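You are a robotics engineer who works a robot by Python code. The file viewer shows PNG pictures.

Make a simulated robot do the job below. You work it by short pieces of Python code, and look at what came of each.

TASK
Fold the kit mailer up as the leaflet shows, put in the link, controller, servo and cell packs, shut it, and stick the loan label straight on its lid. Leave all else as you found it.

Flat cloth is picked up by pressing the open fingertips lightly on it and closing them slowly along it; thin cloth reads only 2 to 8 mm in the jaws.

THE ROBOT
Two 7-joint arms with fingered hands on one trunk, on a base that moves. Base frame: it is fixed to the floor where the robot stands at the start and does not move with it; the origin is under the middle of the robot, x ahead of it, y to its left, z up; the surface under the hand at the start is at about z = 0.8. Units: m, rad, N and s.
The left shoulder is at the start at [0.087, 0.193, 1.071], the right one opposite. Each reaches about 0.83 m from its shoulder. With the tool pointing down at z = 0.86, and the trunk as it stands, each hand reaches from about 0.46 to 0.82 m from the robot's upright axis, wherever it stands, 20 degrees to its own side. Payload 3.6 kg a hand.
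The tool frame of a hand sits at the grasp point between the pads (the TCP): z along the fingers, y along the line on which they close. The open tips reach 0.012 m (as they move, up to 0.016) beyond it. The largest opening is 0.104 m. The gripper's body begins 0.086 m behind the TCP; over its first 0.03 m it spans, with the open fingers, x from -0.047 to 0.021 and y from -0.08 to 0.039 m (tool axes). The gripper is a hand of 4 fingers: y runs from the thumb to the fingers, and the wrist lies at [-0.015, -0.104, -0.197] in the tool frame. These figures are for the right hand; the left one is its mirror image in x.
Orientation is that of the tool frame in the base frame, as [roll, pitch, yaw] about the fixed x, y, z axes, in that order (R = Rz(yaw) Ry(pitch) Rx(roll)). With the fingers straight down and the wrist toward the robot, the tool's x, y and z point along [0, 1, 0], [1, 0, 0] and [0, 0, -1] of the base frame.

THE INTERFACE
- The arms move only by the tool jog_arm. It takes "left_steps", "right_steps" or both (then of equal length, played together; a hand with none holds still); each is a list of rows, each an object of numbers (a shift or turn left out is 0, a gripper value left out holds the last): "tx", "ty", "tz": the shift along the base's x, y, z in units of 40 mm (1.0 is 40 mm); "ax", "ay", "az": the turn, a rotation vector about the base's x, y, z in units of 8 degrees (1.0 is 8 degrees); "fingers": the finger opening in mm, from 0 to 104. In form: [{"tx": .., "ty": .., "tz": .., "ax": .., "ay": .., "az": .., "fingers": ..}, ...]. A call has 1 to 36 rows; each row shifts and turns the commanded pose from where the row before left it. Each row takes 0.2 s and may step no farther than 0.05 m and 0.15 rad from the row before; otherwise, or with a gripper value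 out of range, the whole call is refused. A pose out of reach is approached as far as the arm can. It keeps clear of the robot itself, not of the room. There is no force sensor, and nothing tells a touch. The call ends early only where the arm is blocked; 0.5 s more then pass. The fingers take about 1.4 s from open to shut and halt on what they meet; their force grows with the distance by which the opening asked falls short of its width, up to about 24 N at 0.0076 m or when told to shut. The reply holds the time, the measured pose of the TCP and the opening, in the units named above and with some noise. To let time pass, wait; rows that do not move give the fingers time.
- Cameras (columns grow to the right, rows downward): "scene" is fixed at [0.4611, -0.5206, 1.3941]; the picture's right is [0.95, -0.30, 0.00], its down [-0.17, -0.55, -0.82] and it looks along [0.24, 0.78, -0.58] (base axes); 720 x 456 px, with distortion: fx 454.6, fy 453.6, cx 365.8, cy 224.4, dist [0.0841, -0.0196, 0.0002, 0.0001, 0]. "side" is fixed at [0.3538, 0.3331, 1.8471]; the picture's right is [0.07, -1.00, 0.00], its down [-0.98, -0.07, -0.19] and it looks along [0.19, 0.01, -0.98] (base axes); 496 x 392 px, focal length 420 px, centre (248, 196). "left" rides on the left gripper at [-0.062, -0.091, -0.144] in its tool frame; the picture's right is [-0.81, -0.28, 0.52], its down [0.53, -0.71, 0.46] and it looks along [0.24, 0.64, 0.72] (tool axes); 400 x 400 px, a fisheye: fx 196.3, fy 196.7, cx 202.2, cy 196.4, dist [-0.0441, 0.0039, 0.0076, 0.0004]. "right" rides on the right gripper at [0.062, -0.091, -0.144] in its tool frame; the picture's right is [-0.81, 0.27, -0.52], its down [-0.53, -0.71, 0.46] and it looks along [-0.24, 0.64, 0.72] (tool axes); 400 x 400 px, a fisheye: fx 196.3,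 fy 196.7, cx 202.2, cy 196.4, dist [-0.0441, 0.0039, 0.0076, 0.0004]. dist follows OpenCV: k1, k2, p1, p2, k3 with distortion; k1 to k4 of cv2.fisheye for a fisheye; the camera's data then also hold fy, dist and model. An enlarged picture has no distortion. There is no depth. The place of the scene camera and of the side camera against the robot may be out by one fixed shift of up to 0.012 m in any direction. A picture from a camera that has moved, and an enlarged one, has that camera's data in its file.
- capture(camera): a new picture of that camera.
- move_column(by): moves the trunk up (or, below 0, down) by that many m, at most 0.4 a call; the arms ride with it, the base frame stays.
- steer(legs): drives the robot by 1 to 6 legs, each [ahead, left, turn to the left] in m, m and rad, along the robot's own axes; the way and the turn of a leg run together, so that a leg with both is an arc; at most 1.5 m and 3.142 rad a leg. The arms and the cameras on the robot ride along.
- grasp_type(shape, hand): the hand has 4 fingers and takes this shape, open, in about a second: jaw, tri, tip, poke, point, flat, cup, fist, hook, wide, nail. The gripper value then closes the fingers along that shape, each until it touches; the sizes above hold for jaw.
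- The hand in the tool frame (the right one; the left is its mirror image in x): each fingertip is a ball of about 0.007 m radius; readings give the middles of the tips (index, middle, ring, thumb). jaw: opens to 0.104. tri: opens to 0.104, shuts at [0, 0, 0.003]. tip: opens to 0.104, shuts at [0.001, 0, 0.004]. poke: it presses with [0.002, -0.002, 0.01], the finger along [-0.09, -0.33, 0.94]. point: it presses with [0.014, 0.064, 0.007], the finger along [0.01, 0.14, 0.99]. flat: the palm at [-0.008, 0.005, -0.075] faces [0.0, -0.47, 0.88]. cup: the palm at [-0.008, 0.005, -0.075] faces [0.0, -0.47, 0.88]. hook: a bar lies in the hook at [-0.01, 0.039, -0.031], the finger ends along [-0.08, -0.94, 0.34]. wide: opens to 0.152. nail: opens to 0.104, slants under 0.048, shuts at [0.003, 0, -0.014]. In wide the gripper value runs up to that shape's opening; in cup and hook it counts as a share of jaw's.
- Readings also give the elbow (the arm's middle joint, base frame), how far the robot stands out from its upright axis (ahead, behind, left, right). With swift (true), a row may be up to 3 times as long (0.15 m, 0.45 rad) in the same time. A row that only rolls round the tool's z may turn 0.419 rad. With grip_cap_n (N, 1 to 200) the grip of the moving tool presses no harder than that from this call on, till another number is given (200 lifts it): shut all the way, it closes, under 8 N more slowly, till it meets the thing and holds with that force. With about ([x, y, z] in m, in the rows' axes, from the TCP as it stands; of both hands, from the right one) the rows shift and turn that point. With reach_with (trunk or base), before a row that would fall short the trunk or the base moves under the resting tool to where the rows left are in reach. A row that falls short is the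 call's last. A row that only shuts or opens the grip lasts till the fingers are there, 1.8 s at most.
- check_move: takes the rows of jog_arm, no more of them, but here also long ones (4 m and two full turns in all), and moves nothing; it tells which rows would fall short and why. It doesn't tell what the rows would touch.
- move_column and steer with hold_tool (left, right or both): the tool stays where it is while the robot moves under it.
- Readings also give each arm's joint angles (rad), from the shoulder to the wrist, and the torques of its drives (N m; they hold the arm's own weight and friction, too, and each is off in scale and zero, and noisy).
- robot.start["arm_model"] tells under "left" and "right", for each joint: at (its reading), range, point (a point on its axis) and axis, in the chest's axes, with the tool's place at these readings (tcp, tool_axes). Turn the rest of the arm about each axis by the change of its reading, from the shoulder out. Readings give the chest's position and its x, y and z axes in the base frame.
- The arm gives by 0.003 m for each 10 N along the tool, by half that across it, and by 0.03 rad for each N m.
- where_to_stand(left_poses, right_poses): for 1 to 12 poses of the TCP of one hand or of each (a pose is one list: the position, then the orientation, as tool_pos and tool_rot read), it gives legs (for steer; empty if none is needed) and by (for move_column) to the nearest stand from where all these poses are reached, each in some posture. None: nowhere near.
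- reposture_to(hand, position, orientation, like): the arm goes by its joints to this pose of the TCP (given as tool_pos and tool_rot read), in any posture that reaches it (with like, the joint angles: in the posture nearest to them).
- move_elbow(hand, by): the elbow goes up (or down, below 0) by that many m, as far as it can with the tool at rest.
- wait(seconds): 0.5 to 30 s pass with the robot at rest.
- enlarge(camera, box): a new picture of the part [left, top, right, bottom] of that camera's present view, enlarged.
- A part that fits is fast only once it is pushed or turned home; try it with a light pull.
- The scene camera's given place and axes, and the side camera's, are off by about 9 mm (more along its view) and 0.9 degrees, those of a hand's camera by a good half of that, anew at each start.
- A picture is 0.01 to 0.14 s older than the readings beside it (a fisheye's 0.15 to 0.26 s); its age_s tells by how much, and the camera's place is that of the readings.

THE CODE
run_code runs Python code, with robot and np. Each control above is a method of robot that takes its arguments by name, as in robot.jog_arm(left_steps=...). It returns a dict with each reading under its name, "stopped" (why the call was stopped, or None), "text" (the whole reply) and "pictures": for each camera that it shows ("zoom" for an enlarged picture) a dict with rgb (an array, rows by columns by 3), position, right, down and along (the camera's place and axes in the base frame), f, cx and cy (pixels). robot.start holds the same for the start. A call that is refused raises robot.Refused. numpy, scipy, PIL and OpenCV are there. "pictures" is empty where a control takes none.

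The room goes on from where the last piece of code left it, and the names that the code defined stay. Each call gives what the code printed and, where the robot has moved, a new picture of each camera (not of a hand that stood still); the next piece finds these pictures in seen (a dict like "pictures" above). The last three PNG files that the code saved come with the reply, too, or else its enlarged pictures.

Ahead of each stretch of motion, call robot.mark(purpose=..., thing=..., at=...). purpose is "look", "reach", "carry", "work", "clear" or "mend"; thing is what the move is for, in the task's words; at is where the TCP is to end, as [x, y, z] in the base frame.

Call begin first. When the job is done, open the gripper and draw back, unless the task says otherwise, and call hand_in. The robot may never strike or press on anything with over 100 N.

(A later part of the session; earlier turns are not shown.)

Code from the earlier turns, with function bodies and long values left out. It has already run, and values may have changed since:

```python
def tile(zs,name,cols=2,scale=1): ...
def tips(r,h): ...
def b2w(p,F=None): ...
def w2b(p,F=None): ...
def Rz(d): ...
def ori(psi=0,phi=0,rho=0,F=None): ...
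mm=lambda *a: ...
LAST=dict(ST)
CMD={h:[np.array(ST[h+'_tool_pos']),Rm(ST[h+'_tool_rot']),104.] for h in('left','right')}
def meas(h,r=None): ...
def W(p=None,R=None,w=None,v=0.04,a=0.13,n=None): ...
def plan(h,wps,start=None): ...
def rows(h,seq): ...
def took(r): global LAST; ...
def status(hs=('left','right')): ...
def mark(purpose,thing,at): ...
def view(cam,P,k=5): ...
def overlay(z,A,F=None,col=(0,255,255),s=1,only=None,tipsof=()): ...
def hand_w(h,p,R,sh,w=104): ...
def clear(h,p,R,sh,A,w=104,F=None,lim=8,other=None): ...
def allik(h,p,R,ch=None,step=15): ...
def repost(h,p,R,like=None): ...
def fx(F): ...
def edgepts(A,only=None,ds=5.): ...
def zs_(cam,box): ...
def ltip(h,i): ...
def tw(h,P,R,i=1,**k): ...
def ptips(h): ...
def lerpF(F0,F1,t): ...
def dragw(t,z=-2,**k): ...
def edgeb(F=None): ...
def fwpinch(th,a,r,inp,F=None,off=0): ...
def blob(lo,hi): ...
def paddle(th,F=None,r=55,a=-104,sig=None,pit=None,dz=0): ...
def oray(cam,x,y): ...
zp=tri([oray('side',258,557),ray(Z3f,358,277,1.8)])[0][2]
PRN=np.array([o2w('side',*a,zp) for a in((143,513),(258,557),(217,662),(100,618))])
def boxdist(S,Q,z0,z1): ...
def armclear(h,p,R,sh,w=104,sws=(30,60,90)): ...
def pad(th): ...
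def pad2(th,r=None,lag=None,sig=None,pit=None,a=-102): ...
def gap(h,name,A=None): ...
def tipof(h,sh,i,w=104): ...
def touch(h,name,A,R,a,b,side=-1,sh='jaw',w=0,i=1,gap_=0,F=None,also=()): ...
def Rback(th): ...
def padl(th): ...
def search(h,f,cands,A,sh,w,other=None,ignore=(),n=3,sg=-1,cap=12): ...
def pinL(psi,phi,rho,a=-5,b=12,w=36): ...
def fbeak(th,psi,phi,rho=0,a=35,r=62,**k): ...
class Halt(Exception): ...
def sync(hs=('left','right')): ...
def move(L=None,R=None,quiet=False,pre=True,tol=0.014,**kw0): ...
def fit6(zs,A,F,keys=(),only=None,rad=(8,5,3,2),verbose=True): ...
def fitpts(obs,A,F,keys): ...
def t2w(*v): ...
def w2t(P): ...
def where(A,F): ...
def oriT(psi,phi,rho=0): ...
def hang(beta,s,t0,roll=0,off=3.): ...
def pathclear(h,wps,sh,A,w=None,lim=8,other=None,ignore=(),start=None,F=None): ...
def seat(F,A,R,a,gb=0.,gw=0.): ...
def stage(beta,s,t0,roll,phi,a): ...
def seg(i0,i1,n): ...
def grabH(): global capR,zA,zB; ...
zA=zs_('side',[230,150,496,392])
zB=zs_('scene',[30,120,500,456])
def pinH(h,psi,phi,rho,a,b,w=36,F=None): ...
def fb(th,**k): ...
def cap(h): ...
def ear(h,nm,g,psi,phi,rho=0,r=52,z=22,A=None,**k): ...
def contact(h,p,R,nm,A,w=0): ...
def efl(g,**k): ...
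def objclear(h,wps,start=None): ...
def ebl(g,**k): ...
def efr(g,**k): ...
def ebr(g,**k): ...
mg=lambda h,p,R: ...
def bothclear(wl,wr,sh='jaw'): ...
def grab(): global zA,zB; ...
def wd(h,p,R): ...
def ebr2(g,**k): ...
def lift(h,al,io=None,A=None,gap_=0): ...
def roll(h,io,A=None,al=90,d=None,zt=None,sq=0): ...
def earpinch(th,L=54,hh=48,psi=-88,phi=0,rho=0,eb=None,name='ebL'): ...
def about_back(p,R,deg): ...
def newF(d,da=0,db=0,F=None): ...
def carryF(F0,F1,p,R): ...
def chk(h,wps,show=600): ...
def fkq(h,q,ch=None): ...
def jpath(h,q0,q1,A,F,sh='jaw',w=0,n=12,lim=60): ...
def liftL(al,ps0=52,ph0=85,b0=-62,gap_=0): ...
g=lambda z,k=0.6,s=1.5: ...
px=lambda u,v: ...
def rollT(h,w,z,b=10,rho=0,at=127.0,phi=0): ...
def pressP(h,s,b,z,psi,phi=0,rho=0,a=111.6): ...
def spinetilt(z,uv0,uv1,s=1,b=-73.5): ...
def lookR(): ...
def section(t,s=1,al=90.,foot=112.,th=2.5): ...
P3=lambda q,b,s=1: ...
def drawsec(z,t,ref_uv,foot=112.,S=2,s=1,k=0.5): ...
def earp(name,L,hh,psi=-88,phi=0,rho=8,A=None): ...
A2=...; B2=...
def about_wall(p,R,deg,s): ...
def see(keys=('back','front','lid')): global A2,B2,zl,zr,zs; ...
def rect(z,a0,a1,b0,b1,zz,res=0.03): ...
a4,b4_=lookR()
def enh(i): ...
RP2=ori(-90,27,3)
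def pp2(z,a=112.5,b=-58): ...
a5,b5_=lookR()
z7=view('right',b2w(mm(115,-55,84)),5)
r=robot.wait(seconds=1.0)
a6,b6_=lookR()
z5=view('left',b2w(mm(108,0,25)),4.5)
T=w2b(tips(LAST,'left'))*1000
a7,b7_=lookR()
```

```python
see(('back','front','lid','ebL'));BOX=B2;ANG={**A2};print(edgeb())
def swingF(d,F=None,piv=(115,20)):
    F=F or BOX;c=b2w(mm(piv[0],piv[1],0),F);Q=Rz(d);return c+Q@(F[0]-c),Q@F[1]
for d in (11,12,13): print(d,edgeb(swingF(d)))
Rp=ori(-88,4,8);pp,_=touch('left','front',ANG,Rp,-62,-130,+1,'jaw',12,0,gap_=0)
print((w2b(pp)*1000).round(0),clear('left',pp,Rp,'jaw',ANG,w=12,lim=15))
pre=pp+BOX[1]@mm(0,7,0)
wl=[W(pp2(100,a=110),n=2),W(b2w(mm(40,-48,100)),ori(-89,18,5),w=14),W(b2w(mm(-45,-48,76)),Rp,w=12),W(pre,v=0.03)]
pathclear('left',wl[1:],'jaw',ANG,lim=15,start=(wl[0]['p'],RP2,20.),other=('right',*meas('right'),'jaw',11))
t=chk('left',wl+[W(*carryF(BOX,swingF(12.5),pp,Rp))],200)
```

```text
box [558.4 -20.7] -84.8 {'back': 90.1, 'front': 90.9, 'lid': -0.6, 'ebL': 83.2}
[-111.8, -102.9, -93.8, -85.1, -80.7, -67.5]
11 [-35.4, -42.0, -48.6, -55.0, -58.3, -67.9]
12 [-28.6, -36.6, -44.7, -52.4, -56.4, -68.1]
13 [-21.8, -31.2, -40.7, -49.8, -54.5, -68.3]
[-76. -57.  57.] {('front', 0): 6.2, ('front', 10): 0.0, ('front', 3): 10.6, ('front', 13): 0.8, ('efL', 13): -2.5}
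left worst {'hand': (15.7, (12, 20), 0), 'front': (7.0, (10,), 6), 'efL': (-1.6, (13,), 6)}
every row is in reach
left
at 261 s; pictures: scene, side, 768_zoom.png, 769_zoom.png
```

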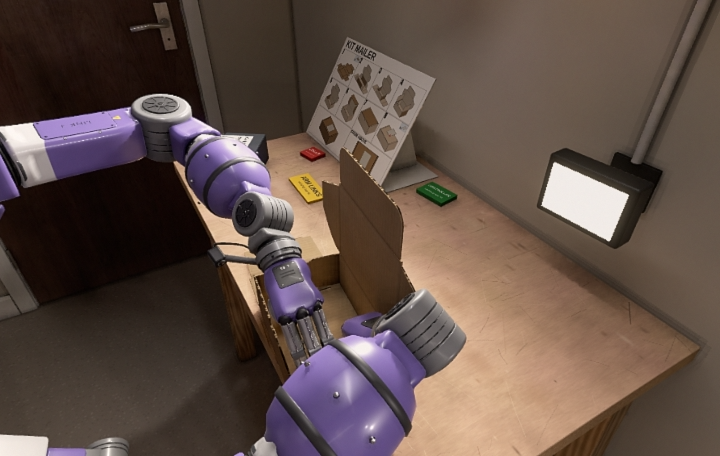

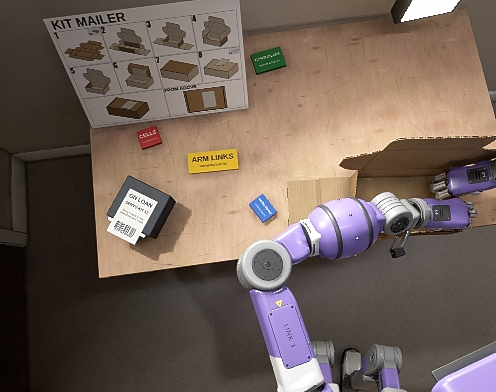

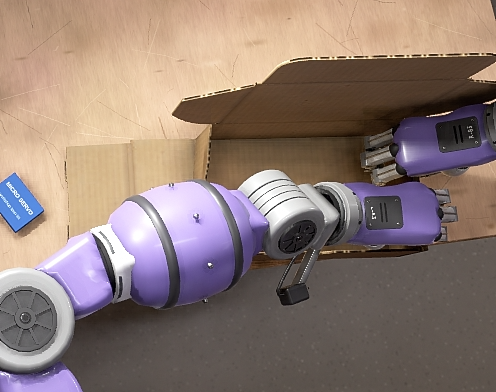

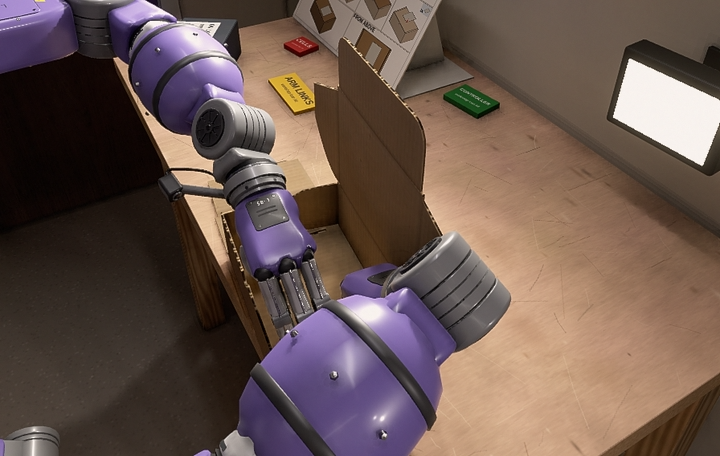

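```python
Rp=ori(-88,2,10);pp,_=touch('left','front',ANG,Rp,-50,-132,+1,'jaw',12,0,gap_=0)
pre=pp+BOX[1]@mm(0,7,0)
wl=[W(pp2(100,a=110),n=2),W(b2w(mm(40,-48,100)),ori(-89,18,5),w=14),W(b2w(mm(-35,-48,76)),Rp,w=12),W(pre,v=0.03)]
c=pathclear('left',wl[1:],'jaw',ANG,lim=15,start=(wl[0]['p'],RP2,20.),other=('right',*meas('right'),'jaw',11))
ws=[W(pp,n=1)]+[W(carryF(BOX,swingF(d),pp,Rp)[0],Rz(d*0.5)@Rp,n=2) for d in (4,8,12.7)]
sl=plan('left',wl+ws);n0=len(plan('left',wl))+1
pR,RR=CMD['right'][0].copy(),CMD['right'][1].copy()
sr=plan('right',[W(n=2),W(w=7,n=3),W(n=n0-5),W(R=Rz(6)@RR,n=6)])
mark('carry','kit mailer (left flap over the bench edge)',ws[-1]['p'])
if c>4:
    F1=swingF(12.5);move(L=sl,R=sr,tol=0.02);BOX=F1
    see(('back','front','lid','ebL','efL','outL'));BOX=B2;ANG={**A2};print(edgeb())
    tile([overlay(zA,ANG,BOX,s=2),overlay(zB,ANG,BOX,s=1.3)],'a.png',2,0.95)
```

```text
left worst {'hand': (15.7, (12, 20), 0), 'front': (7.0, (10,), 6), 'efL': (11.6, (13,), 6)}
left box [-43.2 -94.2  59.9] err(box) [-0.8 -0.6 -0. ] rot err [-0.2  0.1 -0.1] w 0.01 q [ 2.56  0.69 -2.1   2.14  1.41 -0.52  0.14]
right box [116.6  20.6  34.5] err(box) [ 2.   0.5 -0.3] rot err [-0.3 -0.1  0.2] w 0.0099 q [ 1.75  0.46 -0.82  1.05  1.6  -1.71 -1.28]
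t 265.0 stopped None
box [537.9 -27.2] -74.7 {'back': 89.6, 'front': 83.7, 'lid': -0.5, 'ebL': 83.3, 'efL': 81.6, 'outL': 1.5}
[-40.7, -45.9, -51.2, -56.3, -58.9, -66.6]
at 265 s; pictures: scene, right, left, side, a.png
```

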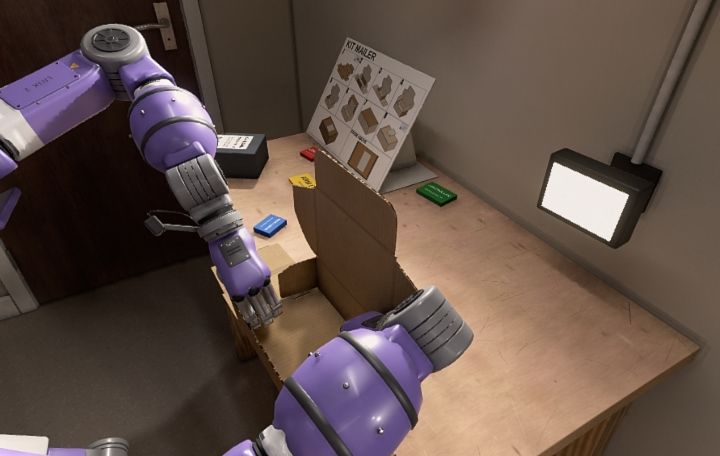

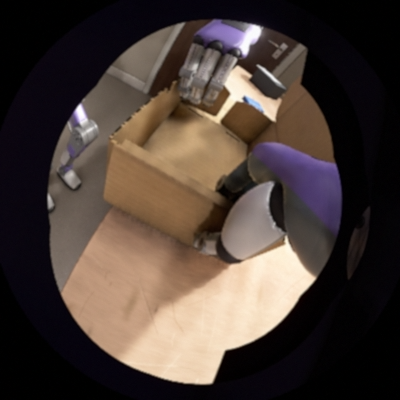

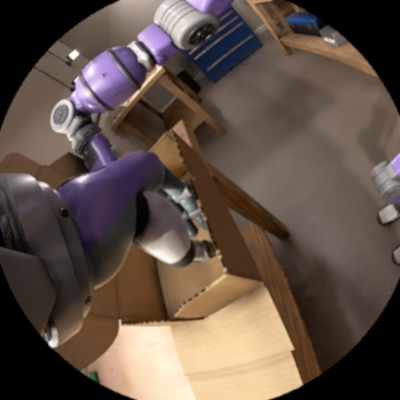

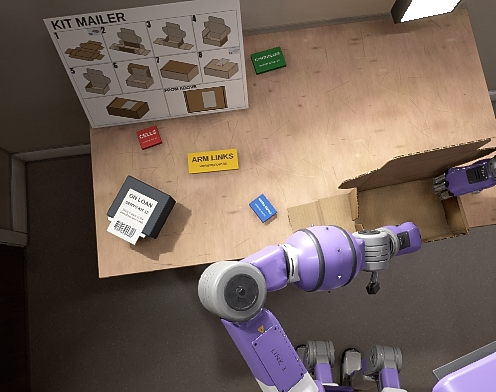

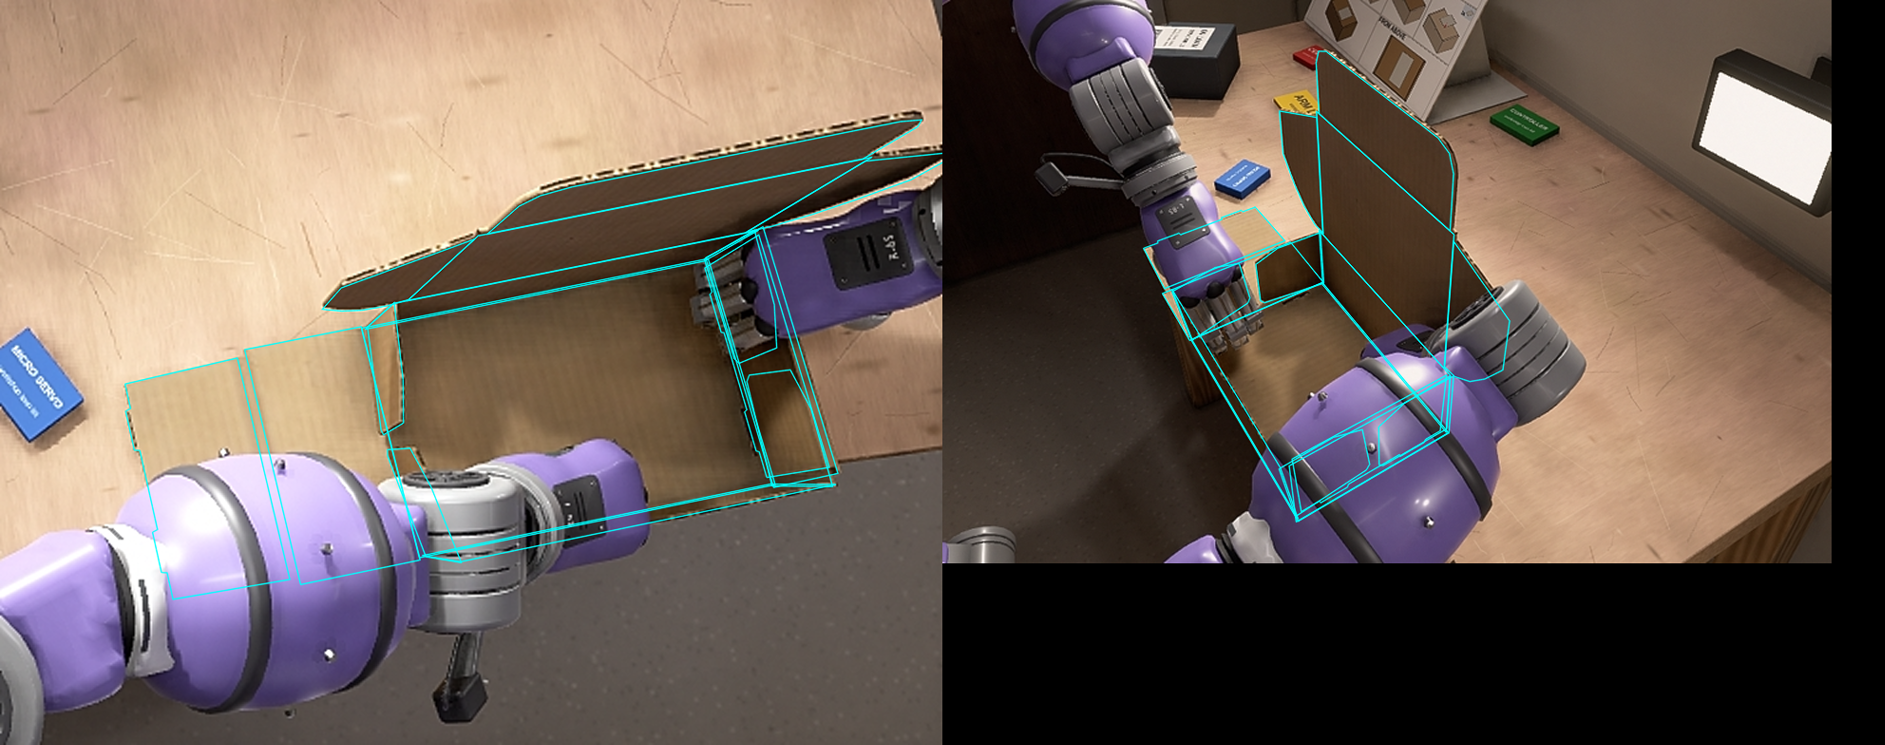

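```python
pL,RL=CMD['left'][0].copy(),CMD['left'][1].copy();pR,RR=CMD['right'][0].copy(),CMD['right'][1].copy()
F2=swingF(2.2,piv=(150,20));print(edgeb(F2))
B0=BOX;BOX=F2
pp_,Rpin=pinH('right',84,0,0,18,12)
wl=[W(n=2),W(pL+B0[1]@mm(0,-4,0),n=2),W(pL+B0[1]@mm(0,3,22),n=1),W(pL+B0[1]@mm(-12,3,50),n=1),W(b2w(mm(-190,-50,128)),ori(-92,22,8),w=6),W(b2w(mm(-290,-65,90)),ori(-80,50,5),w=0)]
wr=[W(w=28,n=1),W(n=1),W(pR+B0[1]@mm(0,-4,34),n=2),W(pR+B0[1]@mm(-4,-10,68),ori(84,0,3),n=2),W(b2w(mm(60,4,104)),Rpin,w=36,n=3),W(pp_+[0,0,0.03],n=3)]
pathclear('left',wl[3:],'jaw',{**ANG,'front':86},lim=20,start=(wl[2]['p'],RL,10.))
pathclear('right',wr[2:],'jaw',ANG,lim=20,start=(pR,RR,28.));bothclear(wl,wr)
w0,A0=liftL(0,54,85,gap_=8);pf=w0['p']+BOX[1]@mm(-25,-42,0)
wl2=[W(b2w(mm(-280,-115,20)),ori(-62,72,0),w=0),W(pf,w0['R']),W(w0['p'])]
lifts=[liftL(al,54,85)[0] for al in (0,10,20,30,40,50,60,75,90)]
BOX=B0
t=chk('left',wl[1:]+wl2+lifts,300)
```

```text
[-24.3, -32.6, -41.2, -49.3, -53.4, -65.7]
left worst {}
right worst {'back': (14.2, (12,), 0), 'lid': (7.2, (20,), 0), 'ebR': (11.1, (2,), 0), 'wingR': (4.4, (21,), 0), 'outR': (7.3, (3,), 2), 'inR': (8.5, (2,), 0)}
hands apart 94
every row is in reach
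left
at 265 s; pictures: scene, side
```

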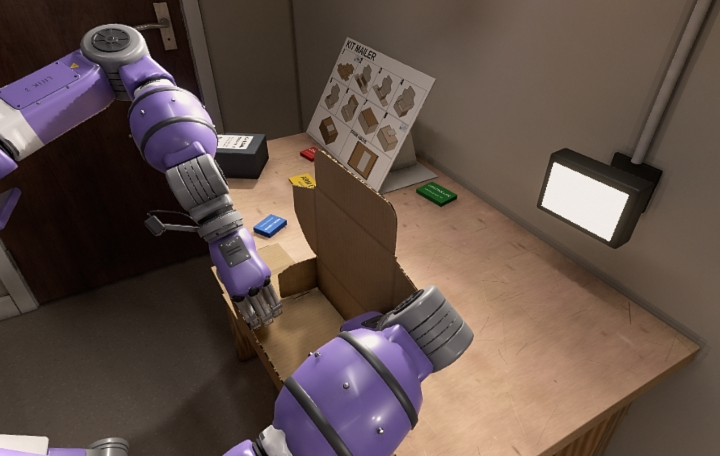

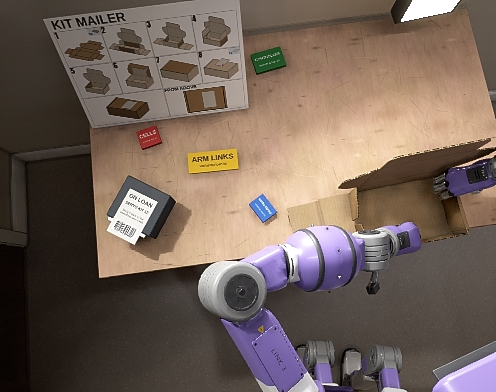

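```python
wr[1]=W(pR+B0[1]@mm(0,-7,6),n=1);wr[2]=W(pR+B0[1]@mm(0,-12,34),n=2);wr[3]['p']=pR+B0[1]@mm(-4,-16,68)
mark('reach','kit mailer, left side flap (right hand to pin the floor)',wl[-1]['p'])
move(L=wl,R=wr);BOX=F2;ANG['front']=86
see(('back','front','lid','ebL','efL','outL','inR'));BOX=B2;ANG={**A2};print(edgeb())
z1=view('right',b2w(mm(111,-40,5)),5)
tile([overlay(zA,ANG,BOX,s=2),g(z1,s=2)],'a.png',2,0.95)
```

```text
left box [-287.9  -80.6   88.5] err(box) [-1.4  1.3 -1.5] rot err [ 0.1  0.1 -0.1] w 0.0002 q [ 2.73  1.95 -2.44  2.15  2.88 -0.78 -1.85]
right box [46.9 -6.1 46.4] err(box) [ 4.  -0.6  0.7] rot err [-0.6 -0.2  0.2] w 0.034 q [ 1.68  0.48 -0.81  1.41  1.59 -1.64 -0.98]
t 269.0 stopped None
box [534.3 -27.6] -74.2 {'back': 89.8, 'front': 83.8, 'lid': -0.6, 'ebL': 81.3, 'efL': 84.0, 'outL': 1.4, 'inR': 179.0}
[-34.6, -40.5, -46.6, -52.3, -55.3, -64.0]
at 269 s; pictures: scene, right, left, side, a.png
```

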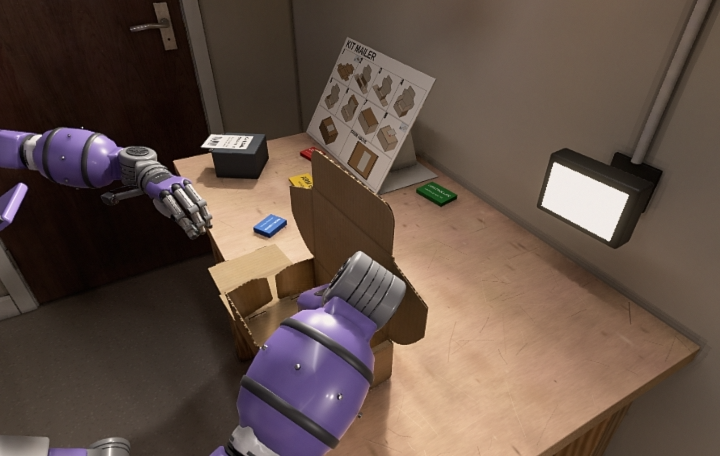

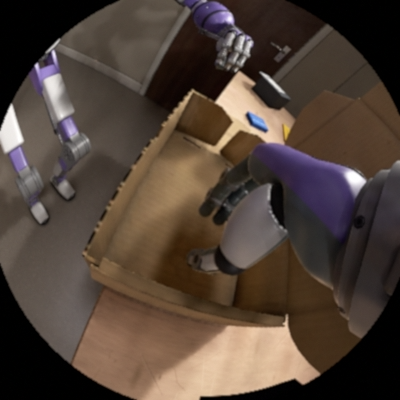

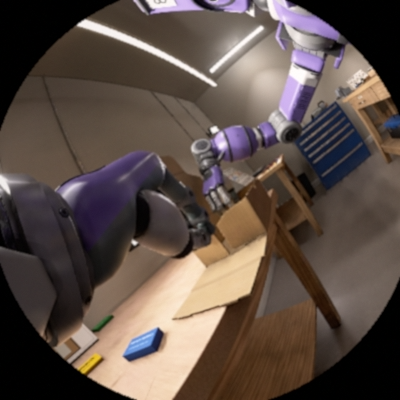

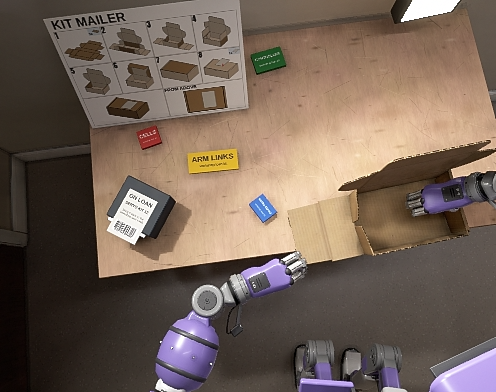

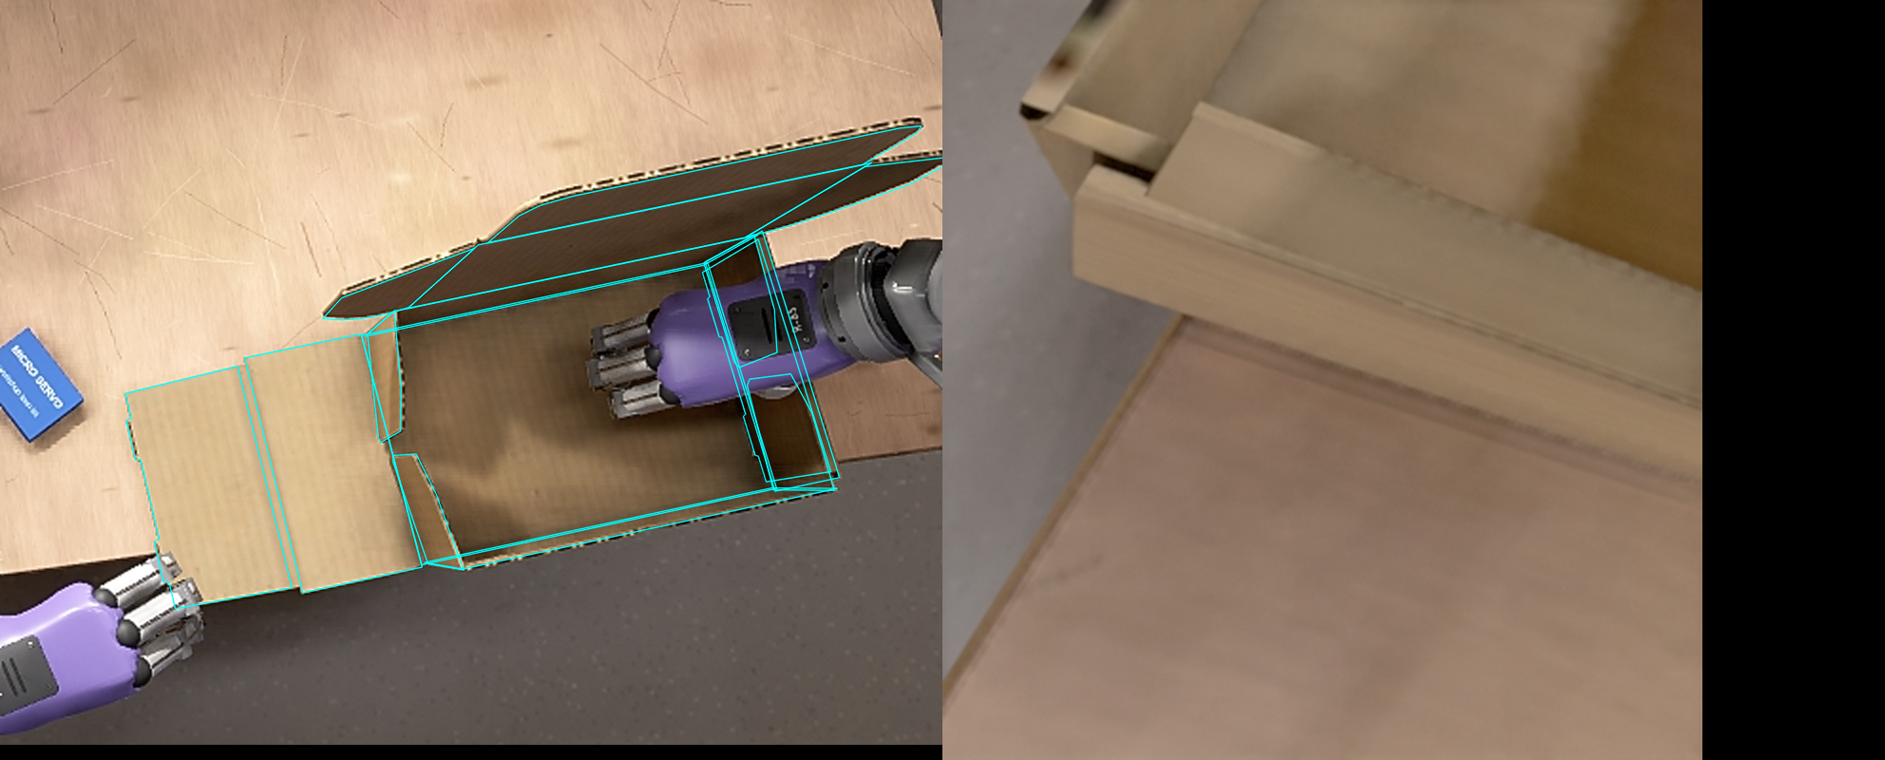

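```python
ANG['inR']=180
def liftL(al,ps0=54,ph0=85,b0=-64,gap_=0):
    f=lambda v:float(np.interp(al,[0,20,40,60,75,90],v))
    io=f([0,10,15,18,20,20]);A={**ANG,'outL':al,'inL':io};w=f([0,0,0,14,36,52])
    R=ori(-f([ps0,60,74,84,88,88]),f([ph0,ph0-3,76,70,68,68]))
    p,R=touch('left','inL',A,R,-f([208,208,215,232,246,252]),f([b0,-52,-26,-8,-2,0]),-1,'jaw',w,1,gap_=gap_,also=('outL',))
    return W(p,R,w=w),A
w0,A0=liftL(0,gap_=8);pf=w0['p']+BOX[1]@mm(-25,-42,0)
for al in (0,10,20,30,40,50,60,75,90):
    w_,A=liftL(al);print(al,(w2b(w_['p'])*1000).round(0),{k:v for k,v in clear('left',w_['p'],w_['R'],'jaw',A,w=w_['w'],lim=12).items() if k[0]!='inL'},[k[1] for k,v in clear('left',w_['p'],w_['R'],'jaw',A,w=w_['w'],lim=0.5).items()])
wl2=[W(b2w(mm(-280,-120,20)),ori(-62,72,0),w=0),W(pf,w0['R']),W(w0['p'],v=0.03)]
c=pathclear('left',wl2,'jaw',ANG,lim=20)
pp_,Rpin=pinH('right',84,0,0,14,12)
print(clear('right',pp_,Rpin,'jaw',ANG,w=36,lim=15),(w2b(pp_)*1000).round(1))
if c>6:
    mark('reach','kit mailer, left side flap (right hand pins the floor)',w0['p'])
    move(L=wl2,R=[W(pp_+[0,0,0.008],Rpin,v=0.02),W(pp_+[0,0,-0.0045],v=0.006)])
    z1=view('left',b2w(mm(-200,-60,0)),1.6);zs=grab()
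    tile([overlay(zA,ANG,BOX,s=2,tipsof=('left',)),overlay({**z1,'rgb':g(z1,s=1)},ANG,BOX,s=2,only=('inL','outL'))],'a.png',2,0.95)
```

```text
0 [-206.  -76.  -44.] {('table', 2): 6.9} [12]
10 [-212.  -70.  -16.] {('table', 2): 0.6} [11, 12]
20 [-211.  -64.   10.] {('outL', 0): 8.5, ('table', 2): 10.9} [11]
30 [-208.  -51.   33.] {('outL', 0): 6.9} [10]
40 [-201.  -38.   54.] {('outL', 0): 10.3, ('table', 21): 5.4} [0]
50 [-194.  -29.   72.] {('table', 21): -4.5} [0, 21]
60 [-182.  -20.   90.] {('table', 21): 11.2} [0]
75 [-156.  -13.  105.] {} [0, 1]
90 [-124.  -11.  105.] {('efL', 3): 3.4, ('outL', 3): 7.6} [0, 1]
left worst {'inL': (11.3, (12,), 8), 'table': (6.9, (2,), 8)}
{('base', 0): 3.5, ('base', 1): 2.5, ('base', 2): 6.7, ('base', 3): 3.9, ('base', 13): 11.7, ('table', 1): 4.5} [38.  -1.4 15.7]
Traceback (most recent call last):
  File "code159", line 17, in <module>
    move(L=wl2,R=[W(pp_+[0,0,0.008],Rpin,v=0.02),W(pp_+[0,0,-0.0045],v=0.006)])
    ~~~~^^^^^^^^^^^^^^^^^^^^^^^^^^^^^^^^^^^^^^^^^^^^^^^^^^^^^^^^^^^^^^^^^^^^^^^
  File "code60", line 14, in move
    if 'short' in t: raise Halt('not moved: '+t[:t.find('fingertips')][:500])
                     ^^^^^^^^^^^^^^^^^^^^^^^^^^^^^^^^^^^^^^^^^^^^^^^^^^^^^^^^
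Halt: not moved: left hand would fall short: row 1, 2, 3, 4, 5, 6, 7, 8, 9 (row 1: joint 3, 5 at its end (1 is at the shoulder); short by 0.004 m and 0.017 rad; another posture of the arm reaches the last pose; with reach_with the robot looks for a place from which the rows are in reach)
left
at 269 s; pictures: scene, side
```

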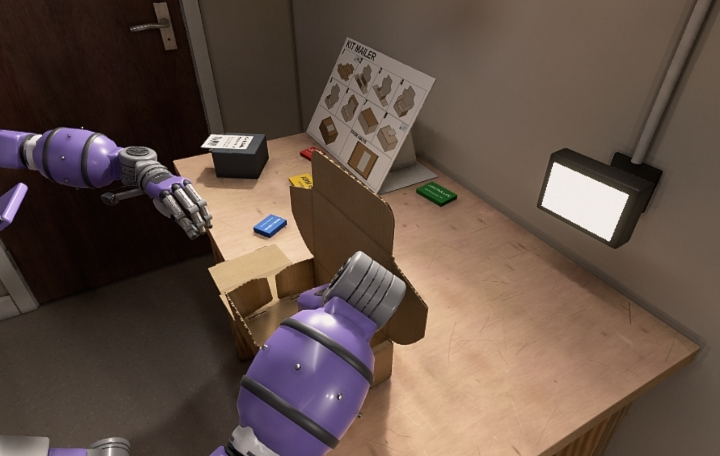

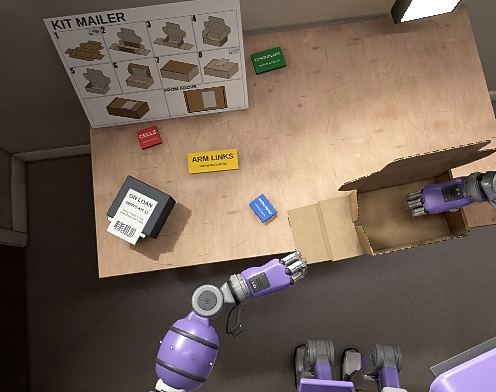

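```python
q0=np.array(LAST['left_joint angles'])
def jclear(h,q0,q1,A,w=0,n=16):
    m=999;far=0;P0=fkq(h,q0)[0];P1=fkq(h,q1)[0];zmin=9
    for s in np.linspace(0,1,n):
        p,R,P=fkq(h,q0+(q1-q0)*s);cl=clear(h,p,R,'jaw',A,w=w,lim=150);S,r_,_=hand_w(h,p,R,'jaw',w)
        m=min([m]+list(cl.values())+[(boxdist(S,PRN,0.8,zp)-r_).min()]);far=max(far,np.linalg.norm(p-(P0+(P1-P0)*s)));zmin=min(zmin,p[2])
    return round(float(m)),round(float(far),2),round(float(zmin),2)
res=[]
for tp,o in [((-288,-80,90),(-80,50,5)),((-300,-140,60),(-70,62,0)),((-285,-140,20),(-62,72,0)),((-260,-150,-30),(-56,82,0)),((-330,-150,90),(-70,60,0)),((-320,-170,20),(-60,75,0))]:
    p,R=b2w(mm(*tp)),ori(*o)
    for s in allik('left',p,R):
        if s[0] in(15,45,75,105) and s[1]>0.15:
            res.append((jclear('left',q0,s[2],ANG),tp,s[0],s[2].round(1).tolist()))
res.sort(key=lambda t:-t[0][0])
for r_ in res[:22]: print(r_)
for ps,ph in[(74,76),(70,68),(66,70),(74,66),(78,64)]:
    out=[]
    for al,a,b,io in((30,211,-38,12),(40,215,-26,15),(50,223,-17,16),(60,232,-8,18)):
        A={**ANG,'outL':al,'inL':io};R=ori(-ps,ph);p,R=touch('left','inL',A,R,-a,b,-1,'jaw',5,1,also=('outL',));cl=clear('left',p,R,'jaw',A,w=5,lim=40)
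        out.append((al,min([v for k,v in cl.items() if k[0]=='table']+[40]),min(cl,key=cl.get)))
    print(ps,ph,out)
```

```text
((69, 0.18, 0.89), (-288, -80, 90), 15, [0.6, 0.3, 0.7, 2.1, 1.9, -1.7, -1.0])
((69, 0.23, 0.86), (-300, -140, 60), 15, [0.3, -0.0, 0.9, 2.2, 2.0, -1.7, -1.1])
((69, 0.22, 0.89), (-330, -150, 90), 15, [0.4, 0.0, 1.1, 2.2, 2.1, -1.7, -0.9])
((69, 0.21, 0.89), (-330, -150, 90), 45, [-0.0, 0.3, 0.9, 2.2, 2.3, -1.3, -1.2])
((64, 0.18, 0.89), (-330, -150, 90), 75, [-0.4, 0.6, 0.8, 2.2, 2.7, -1.0, -1.6])
((63, 0.1, 0.89), (-288, -80, 90), 75, [-0.1, 1.0, 0.6, 2.1, 2.6, -0.9, -1.5])
((63, 0.2, 0.86), (-300, -140, 60), 45, [0.0, 0.3, 0.7, 2.2, 2.3, -1.3, -1.4])
((62, 0.15, 0.89), (-288, -80, 90), 45, [0.3, 0.6, 0.6, 2.1, 2.2, -1.2, -1.2])
((52, 0.17, 0.86), (-300, -140, 60), 75, [-0.3, 0.6, 0.6, 2.2, 2.6, -1.0, -1.8])
((44, 0.26, 0.82), (-285, -140, 20), 15, [0.2, -0.2, 0.9, 2.1, 2.1, -1.6, -1.4])
((39, 0.37, 0.87), (-288, -80, 90), 15, [0.6, 0.3, 0.7, 2.1, -1.2, 1.7, 2.2])
((39, 0.22, 0.82), (-285, -140, 20), 45, [-0.0, 0.1, 0.6, 2.1, 2.3, -1.2, -1.7])
((34, 0.24, 0.82), (-320, -170, 20), 45, [-0.0, 0.0, 0.7, 2.0, 2.4, -1.4, -1.7])
((18, 0.14, 0.83), (-288, -80, 90), 105, [-1.0, 1.3, 1.1, 2.1, 0.1, 0.8, 1.0])
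((12, 0.18, 0.85), (-288, -80, 90), 75, [-0.1, 1.0, 0.6, 2.1, -0.6, 0.9, 1.6])
((11, 0.27, 0.86), (-288, -80, 90), 45, [0.3, 0.6, 0.6, 2.1, -1.0, 1.2, 2.0])
((10, 0.22, 0.83), (-300, -140, 60), 75, [-0.3, 0.6, 0.6, 2.2, -0.5, 1.0, 1.4])
((8, 0.41, 0.88), (-330, -150, 90), 15, [0.4, 0.0, 1.1, 2.2, -1.0, 1.7, 2.2])
((4, 0.4, 0.86), (-300, -140, 60), 15, [0.3, -0.0, 0.9, 2.2, -1.1, 1.7, 2.1])
((4, 0.17, 0.82), (-330, -150, 90), 105, [-0.8, 0.9, 0.9, 2.2, 0.0, 0.9, 0.9])
((2, 0.24, 0.85), (-330, -150, 90), 75, [-0.4, 0.6, 0.8, 2.2, -0.5, 1.0, 1.5])
((-2, 0.17, 0.81), (-288, -80, 90), 105, [2.2, 1.8, -2.0, 2.1, 0.1, 0.8, 1.0])
74 76 [(30, 9.0, ('inL', 11)), (40, 4.1, ('inL', 0)), (50, 4.3, ('inL', 0)), (60, 7.3, ('inL', 0))]
70 68 [(30, 12.8, ('inL', 11)), (40, 24.9, ('inL', 10)), (50, 34.7, ('inL', 0)), (60, 40, ('inL', 0))]
66 70 [(30, 13.2, ('inL', 10)), (40, 24.0, ('inL', 10)), (50, 38.4, ('inL', 0)), (60, 40, ('inL', 0))]
74 66 [(30, 12.2, ('inL', 11)), (40, 23.1, ('inL', 10)), (50, 29.6, ('inL', 0)), (60, 40, ('inL', 0))]
78 64 [(30, 11.2, ('inL', 11)), (40, 15.9, ('inL', 11)), (50, 27.8, ('inL', 0)), (60, 40, ('inL', 0))]
at 269 s; pictures: none, as the robot has not moved
```

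```python
res=[]
import itertools
for a,b,z,o in itertools.product((-250,-300),(-90,-140,-180),(90,130,170),((-80,50,5),(-65,62,0),(-55,75,0),(-70,75,0))):
    p,R=b2w(mm(a,b,z)),ori(*o)
    if wd('left',p,R)<0.3: continue
    for s in allik('left',p,R):
        if s[0] in(75,90,105) and s[1]>0.2 and s[2][5]>0 and s[2][1]<1.5:
            res.append((jclear('left',q0,s[2],ANG,n=9),(a,b,z),o,s[0],s[2].round(1).tolist()))
res=[r_ for r_ in res if r_[0][1]<0.19]
res.sort(key=lambda t:-t[0][0]);print(len(res))
for r_ in res[:14]: print(r_)
```

```text
34
((37, 0.16, 0.85), (-300, -90, 170), (-80, 50, 5), 90, [-0.8, 1.2, 1.2, 2.2, -0.2, 0.8, 1.5])
((36, 0.16, 0.85), (-300, -90, 130), (-80, 50, 5), 90, [-0.6, 1.2, 1.0, 2.2, -0.2, 0.8, 1.4])
((34, 0.18, 0.86), (-300, -90, 170), (-80, 50, 5), 75, [-0.3, 1.1, 0.9, 2.2, -0.5, 0.9, 1.8])
((28, 0.15, 0.84), (-300, -90, 170), (-70, 75, 0), 90, [-0.5, 1.0, 0.7, 2.2, 0.3, 0.9, 0.9])
((27, 0.16, 0.84), (-300, -90, 90), (-80, 50, 5), 90, [-0.5, 1.1, 0.8, 2.1, -0.3, 0.9, 1.3])
((25, 0.17, 0.84), (-300, -140, 90), (-80, 50, 5), 90, [-0.6, 1.0, 0.9, 2.3, -0.4, 0.9, 1.3])
((20, 0.15, 0.83), (-250, -90, 130), (-70, 75, 0), 75, [-0.1, 0.9, 0.4, 2.2, -0.0, 0.7, 1.1])
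((20, 0.16, 0.83), (-300, -90, 130), (-70, 75, 0), 90, [-0.4, 1.0, 0.5, 2.1, 0.2, 0.9, 0.9])
((20, 0.15, 0.83), (-300, -90, 170), (-70, 75, 0), 105, [-0.9, 1.2, 0.9, 2.2, 0.5, 1.0, 0.7])
((19, 0.13, 0.83), (-250, -90, 90), (-80, 50, 5), 90, [-0.3, 1.2, 0.6, 2.2, -0.3, 0.7, 1.3])
((17, 0.17, 0.83), (-300, -140, 130), (-70, 75, 0), 90, [-0.5, 0.9, 0.6, 2.3, 0.1, 0.9, 1.0])
((15, 0.16, 0.84), (-250, -90, 90), (-80, 50, 5), 75, [-0.1, 1.0, 0.5, 2.2, -0.6, 0.8, 1.6])
((13, 0.15, 0.83), (-250, -90, 90), (-70, 75, 0), 75, [-0.1, 0.9, 0.2, 2.1, -0.1, 0.8, 1.0])
((13, 0.13, 0.83), (-250, -90, 130), (-70, 75, 0), 90, [-0.3, 1.1, 0.3, 2.2, 0.3, 0.8, 0.7])
at 269 s; pictures: none, as the robot has not moved
```

```python
p,R=b2w(mm(-293,-112,75)),ori(-75,56,2)
c=[(jclear('left',q0,s[2],ANG),s[0],s[2]) for s in allik('left',p,R) if s[0] in(45,60) and s[2][5]<0 and s[2][1]<1.5]
for x in c: print(x[0],x[1],x[2].round(2))
best=[x for x in c if x[0][0]>50 and x[0][1]<0.19][0]
mark('reach','kit mailer, left side flap',p)
repost('left',p,R,best[2])
def liftL(al,ps0=54,ph0=85,b0=-66,gap_=0):
    f=lambda v:float(np.interp(al,[0,20,40,60,75,90],v))
    io=f([0,10,15,18,20,20]);A={**ANG,'outL':al,'inL':io};w=f([0,0,0,14,36,52])
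    R=ori(-f([ps0,58,70,80,86,88]),f([ph0,80,70,68,68,68]))
    p,R=touch('left','inL',A,R,-f([208,208,215,232,246,252]),f([b0,-58,-28,-8,-2,0]),-1,'jaw',w,1,gap_=gap_,also=('outL',))
    return W(p,R,w=w),A
w0,A0=liftL(0,gap_=8);pf=w0['p']+BOX[1]@mm(-25,-42,0)
for al in (0,10,20,30,40,50,60,75,90):
    w_,A=liftL(al);print(al,(w2b(w_['p'])*1000).round(0),{k:v for k,v in clear('left',w_['p'],w_['R'],'jaw',A,w=w_['w'],lim=14).items() if k[0]!='inL'},[k[1] for k,v in clear('left',w_['p'],w_['R'],'jaw',A,w=w_['w'],lim=0.5).items()])
wl2=[W(b2w(mm(-275,-125,15)),ori(-62,72,0),w=0),W(pf,w0['R']),W(w0['p'],v=0.03)]
lifts=[liftL(al)[0] for al in (0,10,20,30,40,50,60,75,90)]
sq=plan('left',wl2+lifts);print(len(sq));t=robot.check_move(left_steps=rows('left',sq[:36]))['text'];print(t[:t.find('fingertips')][:400])
```

```text
(62, 0.18, 0.87) 45 [ 0.1   0.47  0.67  2.2   2.2  -1.23 -1.24]
(53, 0.16, 0.87) 60 [-0.06  0.65  0.62  2.2   2.38 -1.05 -1.41]
left box [-292.4 -111.9   74.1] err(box) [ 0.6  0.1 -0.9] rot err [-0.1  0.1  0.1] w 0.0002 q [-0.14  0.74  0.6   2.2   2.49 -0.98 -1.52]
t 274.5 stopped None
0 [-206.  -78.  -43.] {('table', 2): 8.9} [12]
10 [-212.  -74.  -16.] {('table', 2): 4.9} [12]
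20 [-211.  -70.   10.] {('outL', 0): 8.7, ('table', 2): 11.9} [11]
30 [-209.  -55.   32.] {('outL', 0): 7.6, ('outL', 1): 13.9} [10]
40 [-202.  -40.   53.] {('outL', 0): 10.1} [10]
50 [-195.  -30.   72.] {} [0]
60 [-183.  -20.   90.] {} [0]
75 [-156.  -14.  105.] {} [0, 1]
90 [-124.  -11.  105.] {('efL', 3): 3.4, ('efL', 13): 12.7, ('outL', 3): 7.6} [0, 1]
19
every row is in reach
left
at 275 s; pictures: scene, left, side
```

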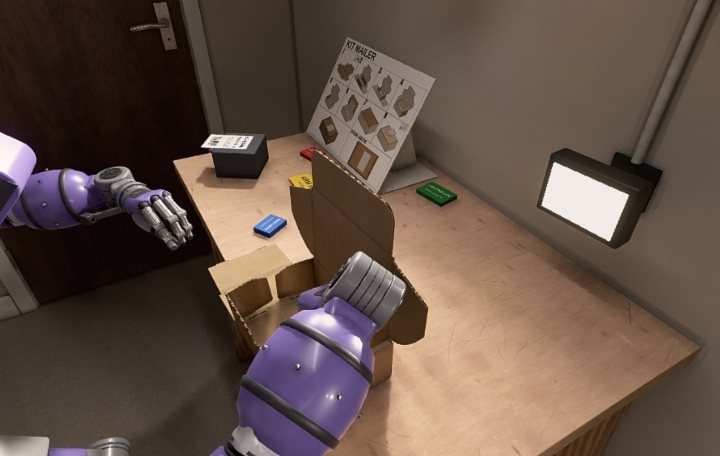

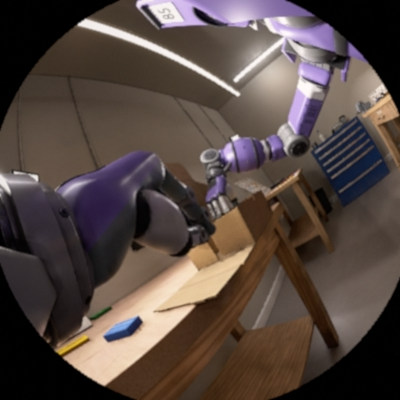

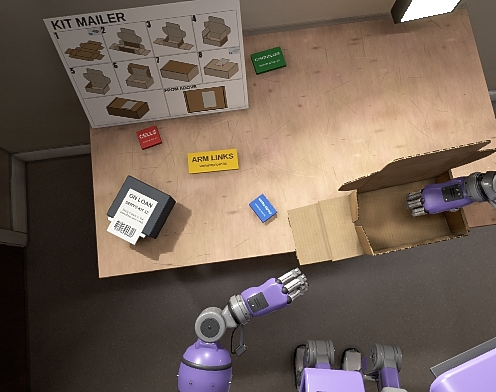

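```python
c=pathclear('left',wl2,'jaw',ANG,lim=20)
if c>6:
    mark('reach','kit mailer, left side flap (right hand pins the floor)',w0['p'])
    move(L=wl2,R=[W(pp_+[0,0,0.008],Rpin,v=0.02),W(pp_+[0,0,-0.0055],v=0.006)])
    see(('back','front','lid','outL'));print((w2b(tips(LAST,'left'),B2)*1000).round(1))
    z1=view('left',b2w(mm(-200,-60,0)),1.6)
    tile([overlay(zA,A2,B2,s=2,tipsof=('left',)),overlay({**z1,'rgb':g(z1,s=1)},A2,B2,s=2,only=('inL','outL'))],'a.png',2,0.95)
```

```text
left worst {'inL': (11.2, (12,), 7), 'table': (8.9, (2,), 7)}
left box [-203.6  -75.   -51.2] err(box) [1.9 2.5 0.3] rot err [ 0.   0.  -0.1] w 0.0002 q [ 0.21  0.05  0.25  1.66  2.49 -1.22 -2.19]
right box [41.  -2.3 14.2] err(box) [ 2.9 -1.   4. ] rot err [-0.5 -0.3  0.5] w 0.0367 q [ 1.62  0.47 -0.82  1.4   1.54 -1.58 -1.  ]
t 276.5 stopped None
box [534.2 -27.5] -74.2 {'back': 89.9, 'front': 84.1, 'lid': -0.9, 'outL': 1.4}
[[-195.4  -78.   -46.3]
 [-207.1  -64.   -47.9]
 [-219.1  -53.1  -47.2]
 [-203.6  -74.4  -50.5]]
at 277 s; pictures: scene, right, left, side, a.png
```

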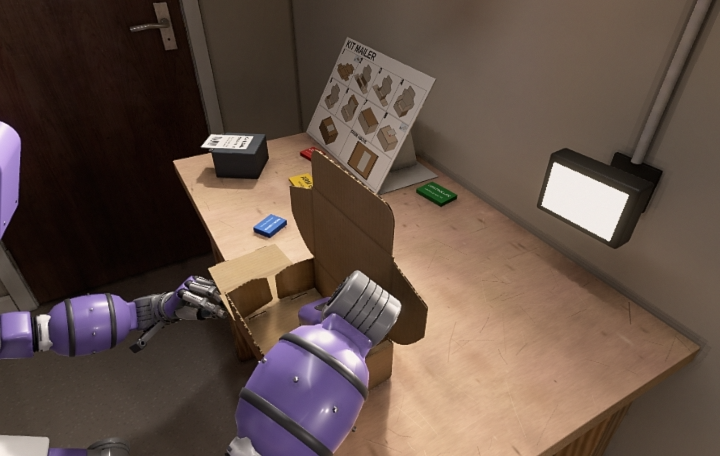

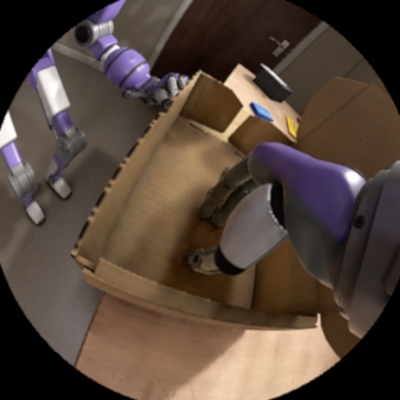

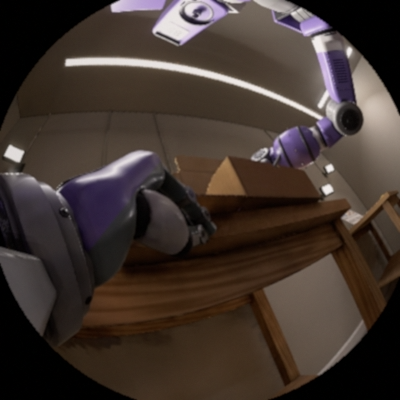

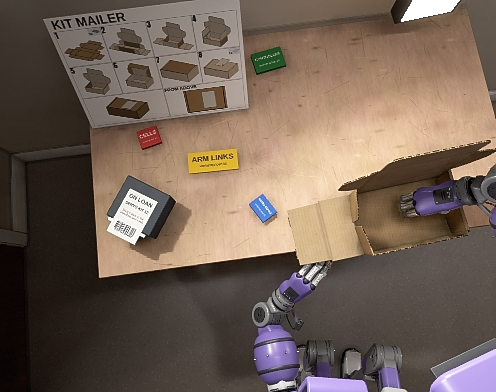

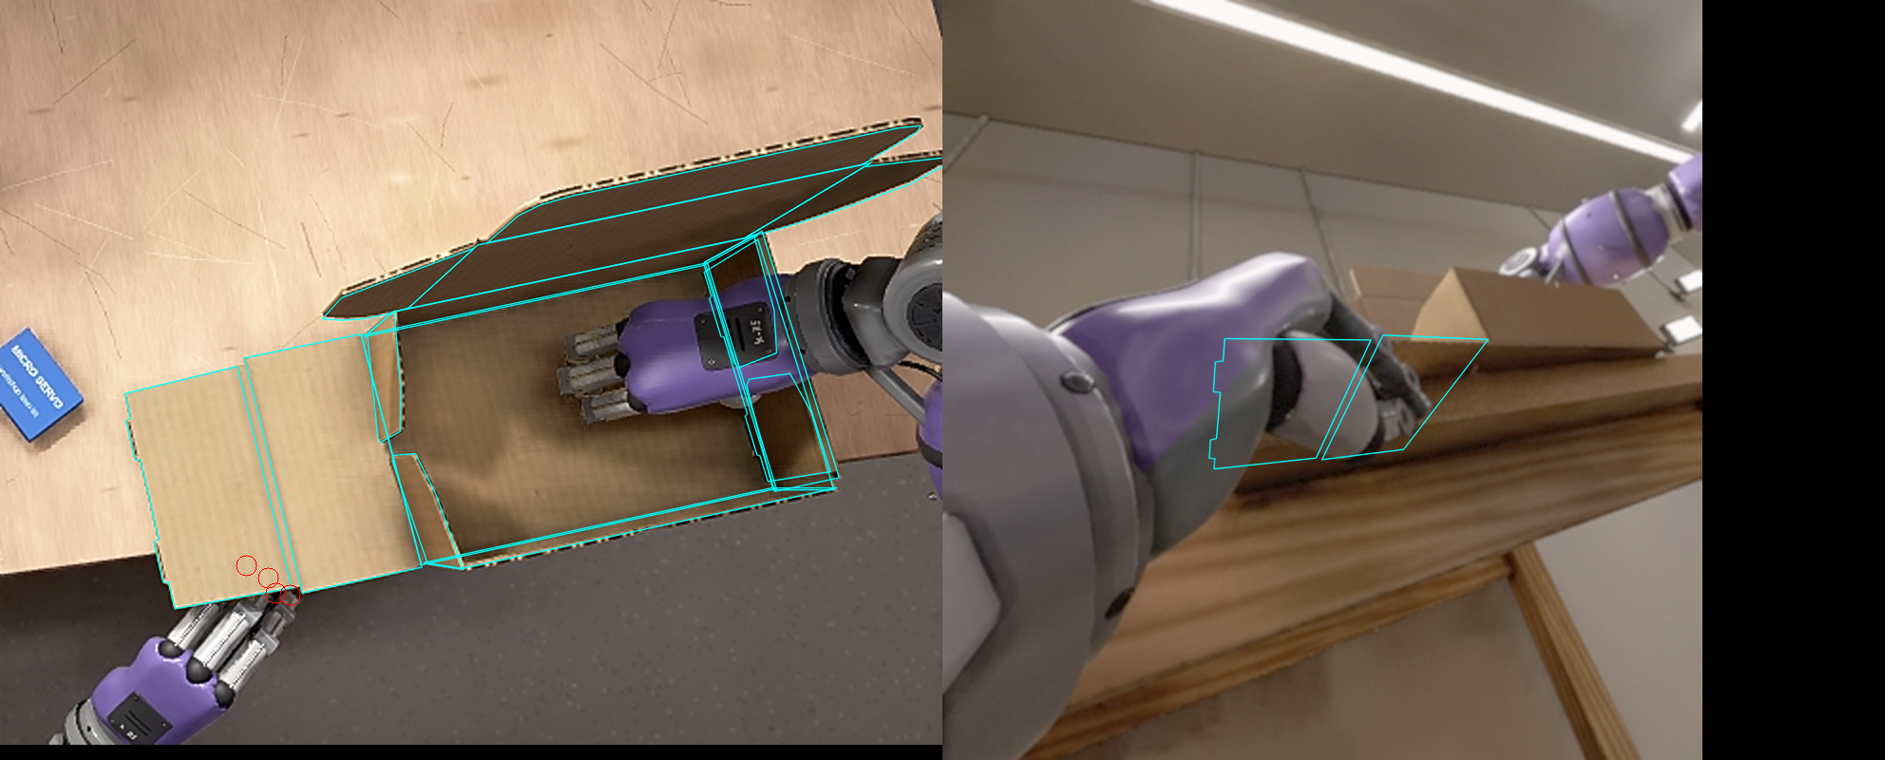

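```python
ls=[liftL(al)[0] for al in (0,10,20,30,40)]
for w_,db in zip(ls,(-2,-3,-2,0,0)): w_['p']=w_['p']+BOX[1]@mm(0,db,0);w_['v']=0.022
mark('work','kit mailer, left side wall',ls[-1]['p'])
move(L=ls);status(('right',))
ANG.update(outL=38,inL=12);see(('back','front','lid','outL','inL'));print((w2b(tips(LAST,'left'),B2)*1000).round(1))
tile([overlay(zA,A2,B2,s=2,tipsof=('left',)),overlay(zB,A2,B2,s=1.3)],'a.png',2,0.95)
```

```text
left box [-200.9  -39.8   54.2] err(box) [1.3 0.6 0.8] rot err [-0.   0.1 -0. ] w 0.0002 q [ 0.3   0.51  0.17  2.01  2.37 -0.86 -1.61]
t 278.8 stopped None
right box [39.6  0.  17. ] err(box) [1.5 1.4 6.8] rot err [-0.3  0.2 -0. ] w 0.032 q [ 1.62  0.47 -0.82  1.41  1.55 -1.58 -0.99]
t 278.8 stopped None
box [538.5 -29.1] -77.6 {'back': 92.4, 'front': 85.2, 'lid': -6.8, 'outL': 42.2, 'inL': 14.5}
[[-192.3  -59.6   57.7]
 [-201.   -43.6   56.5]
 [-210.3  -30.2   56.5]
 [-200.4  -54.7   54.8]]
at 279 s; pictures: scene, right, left, side, a.png
```

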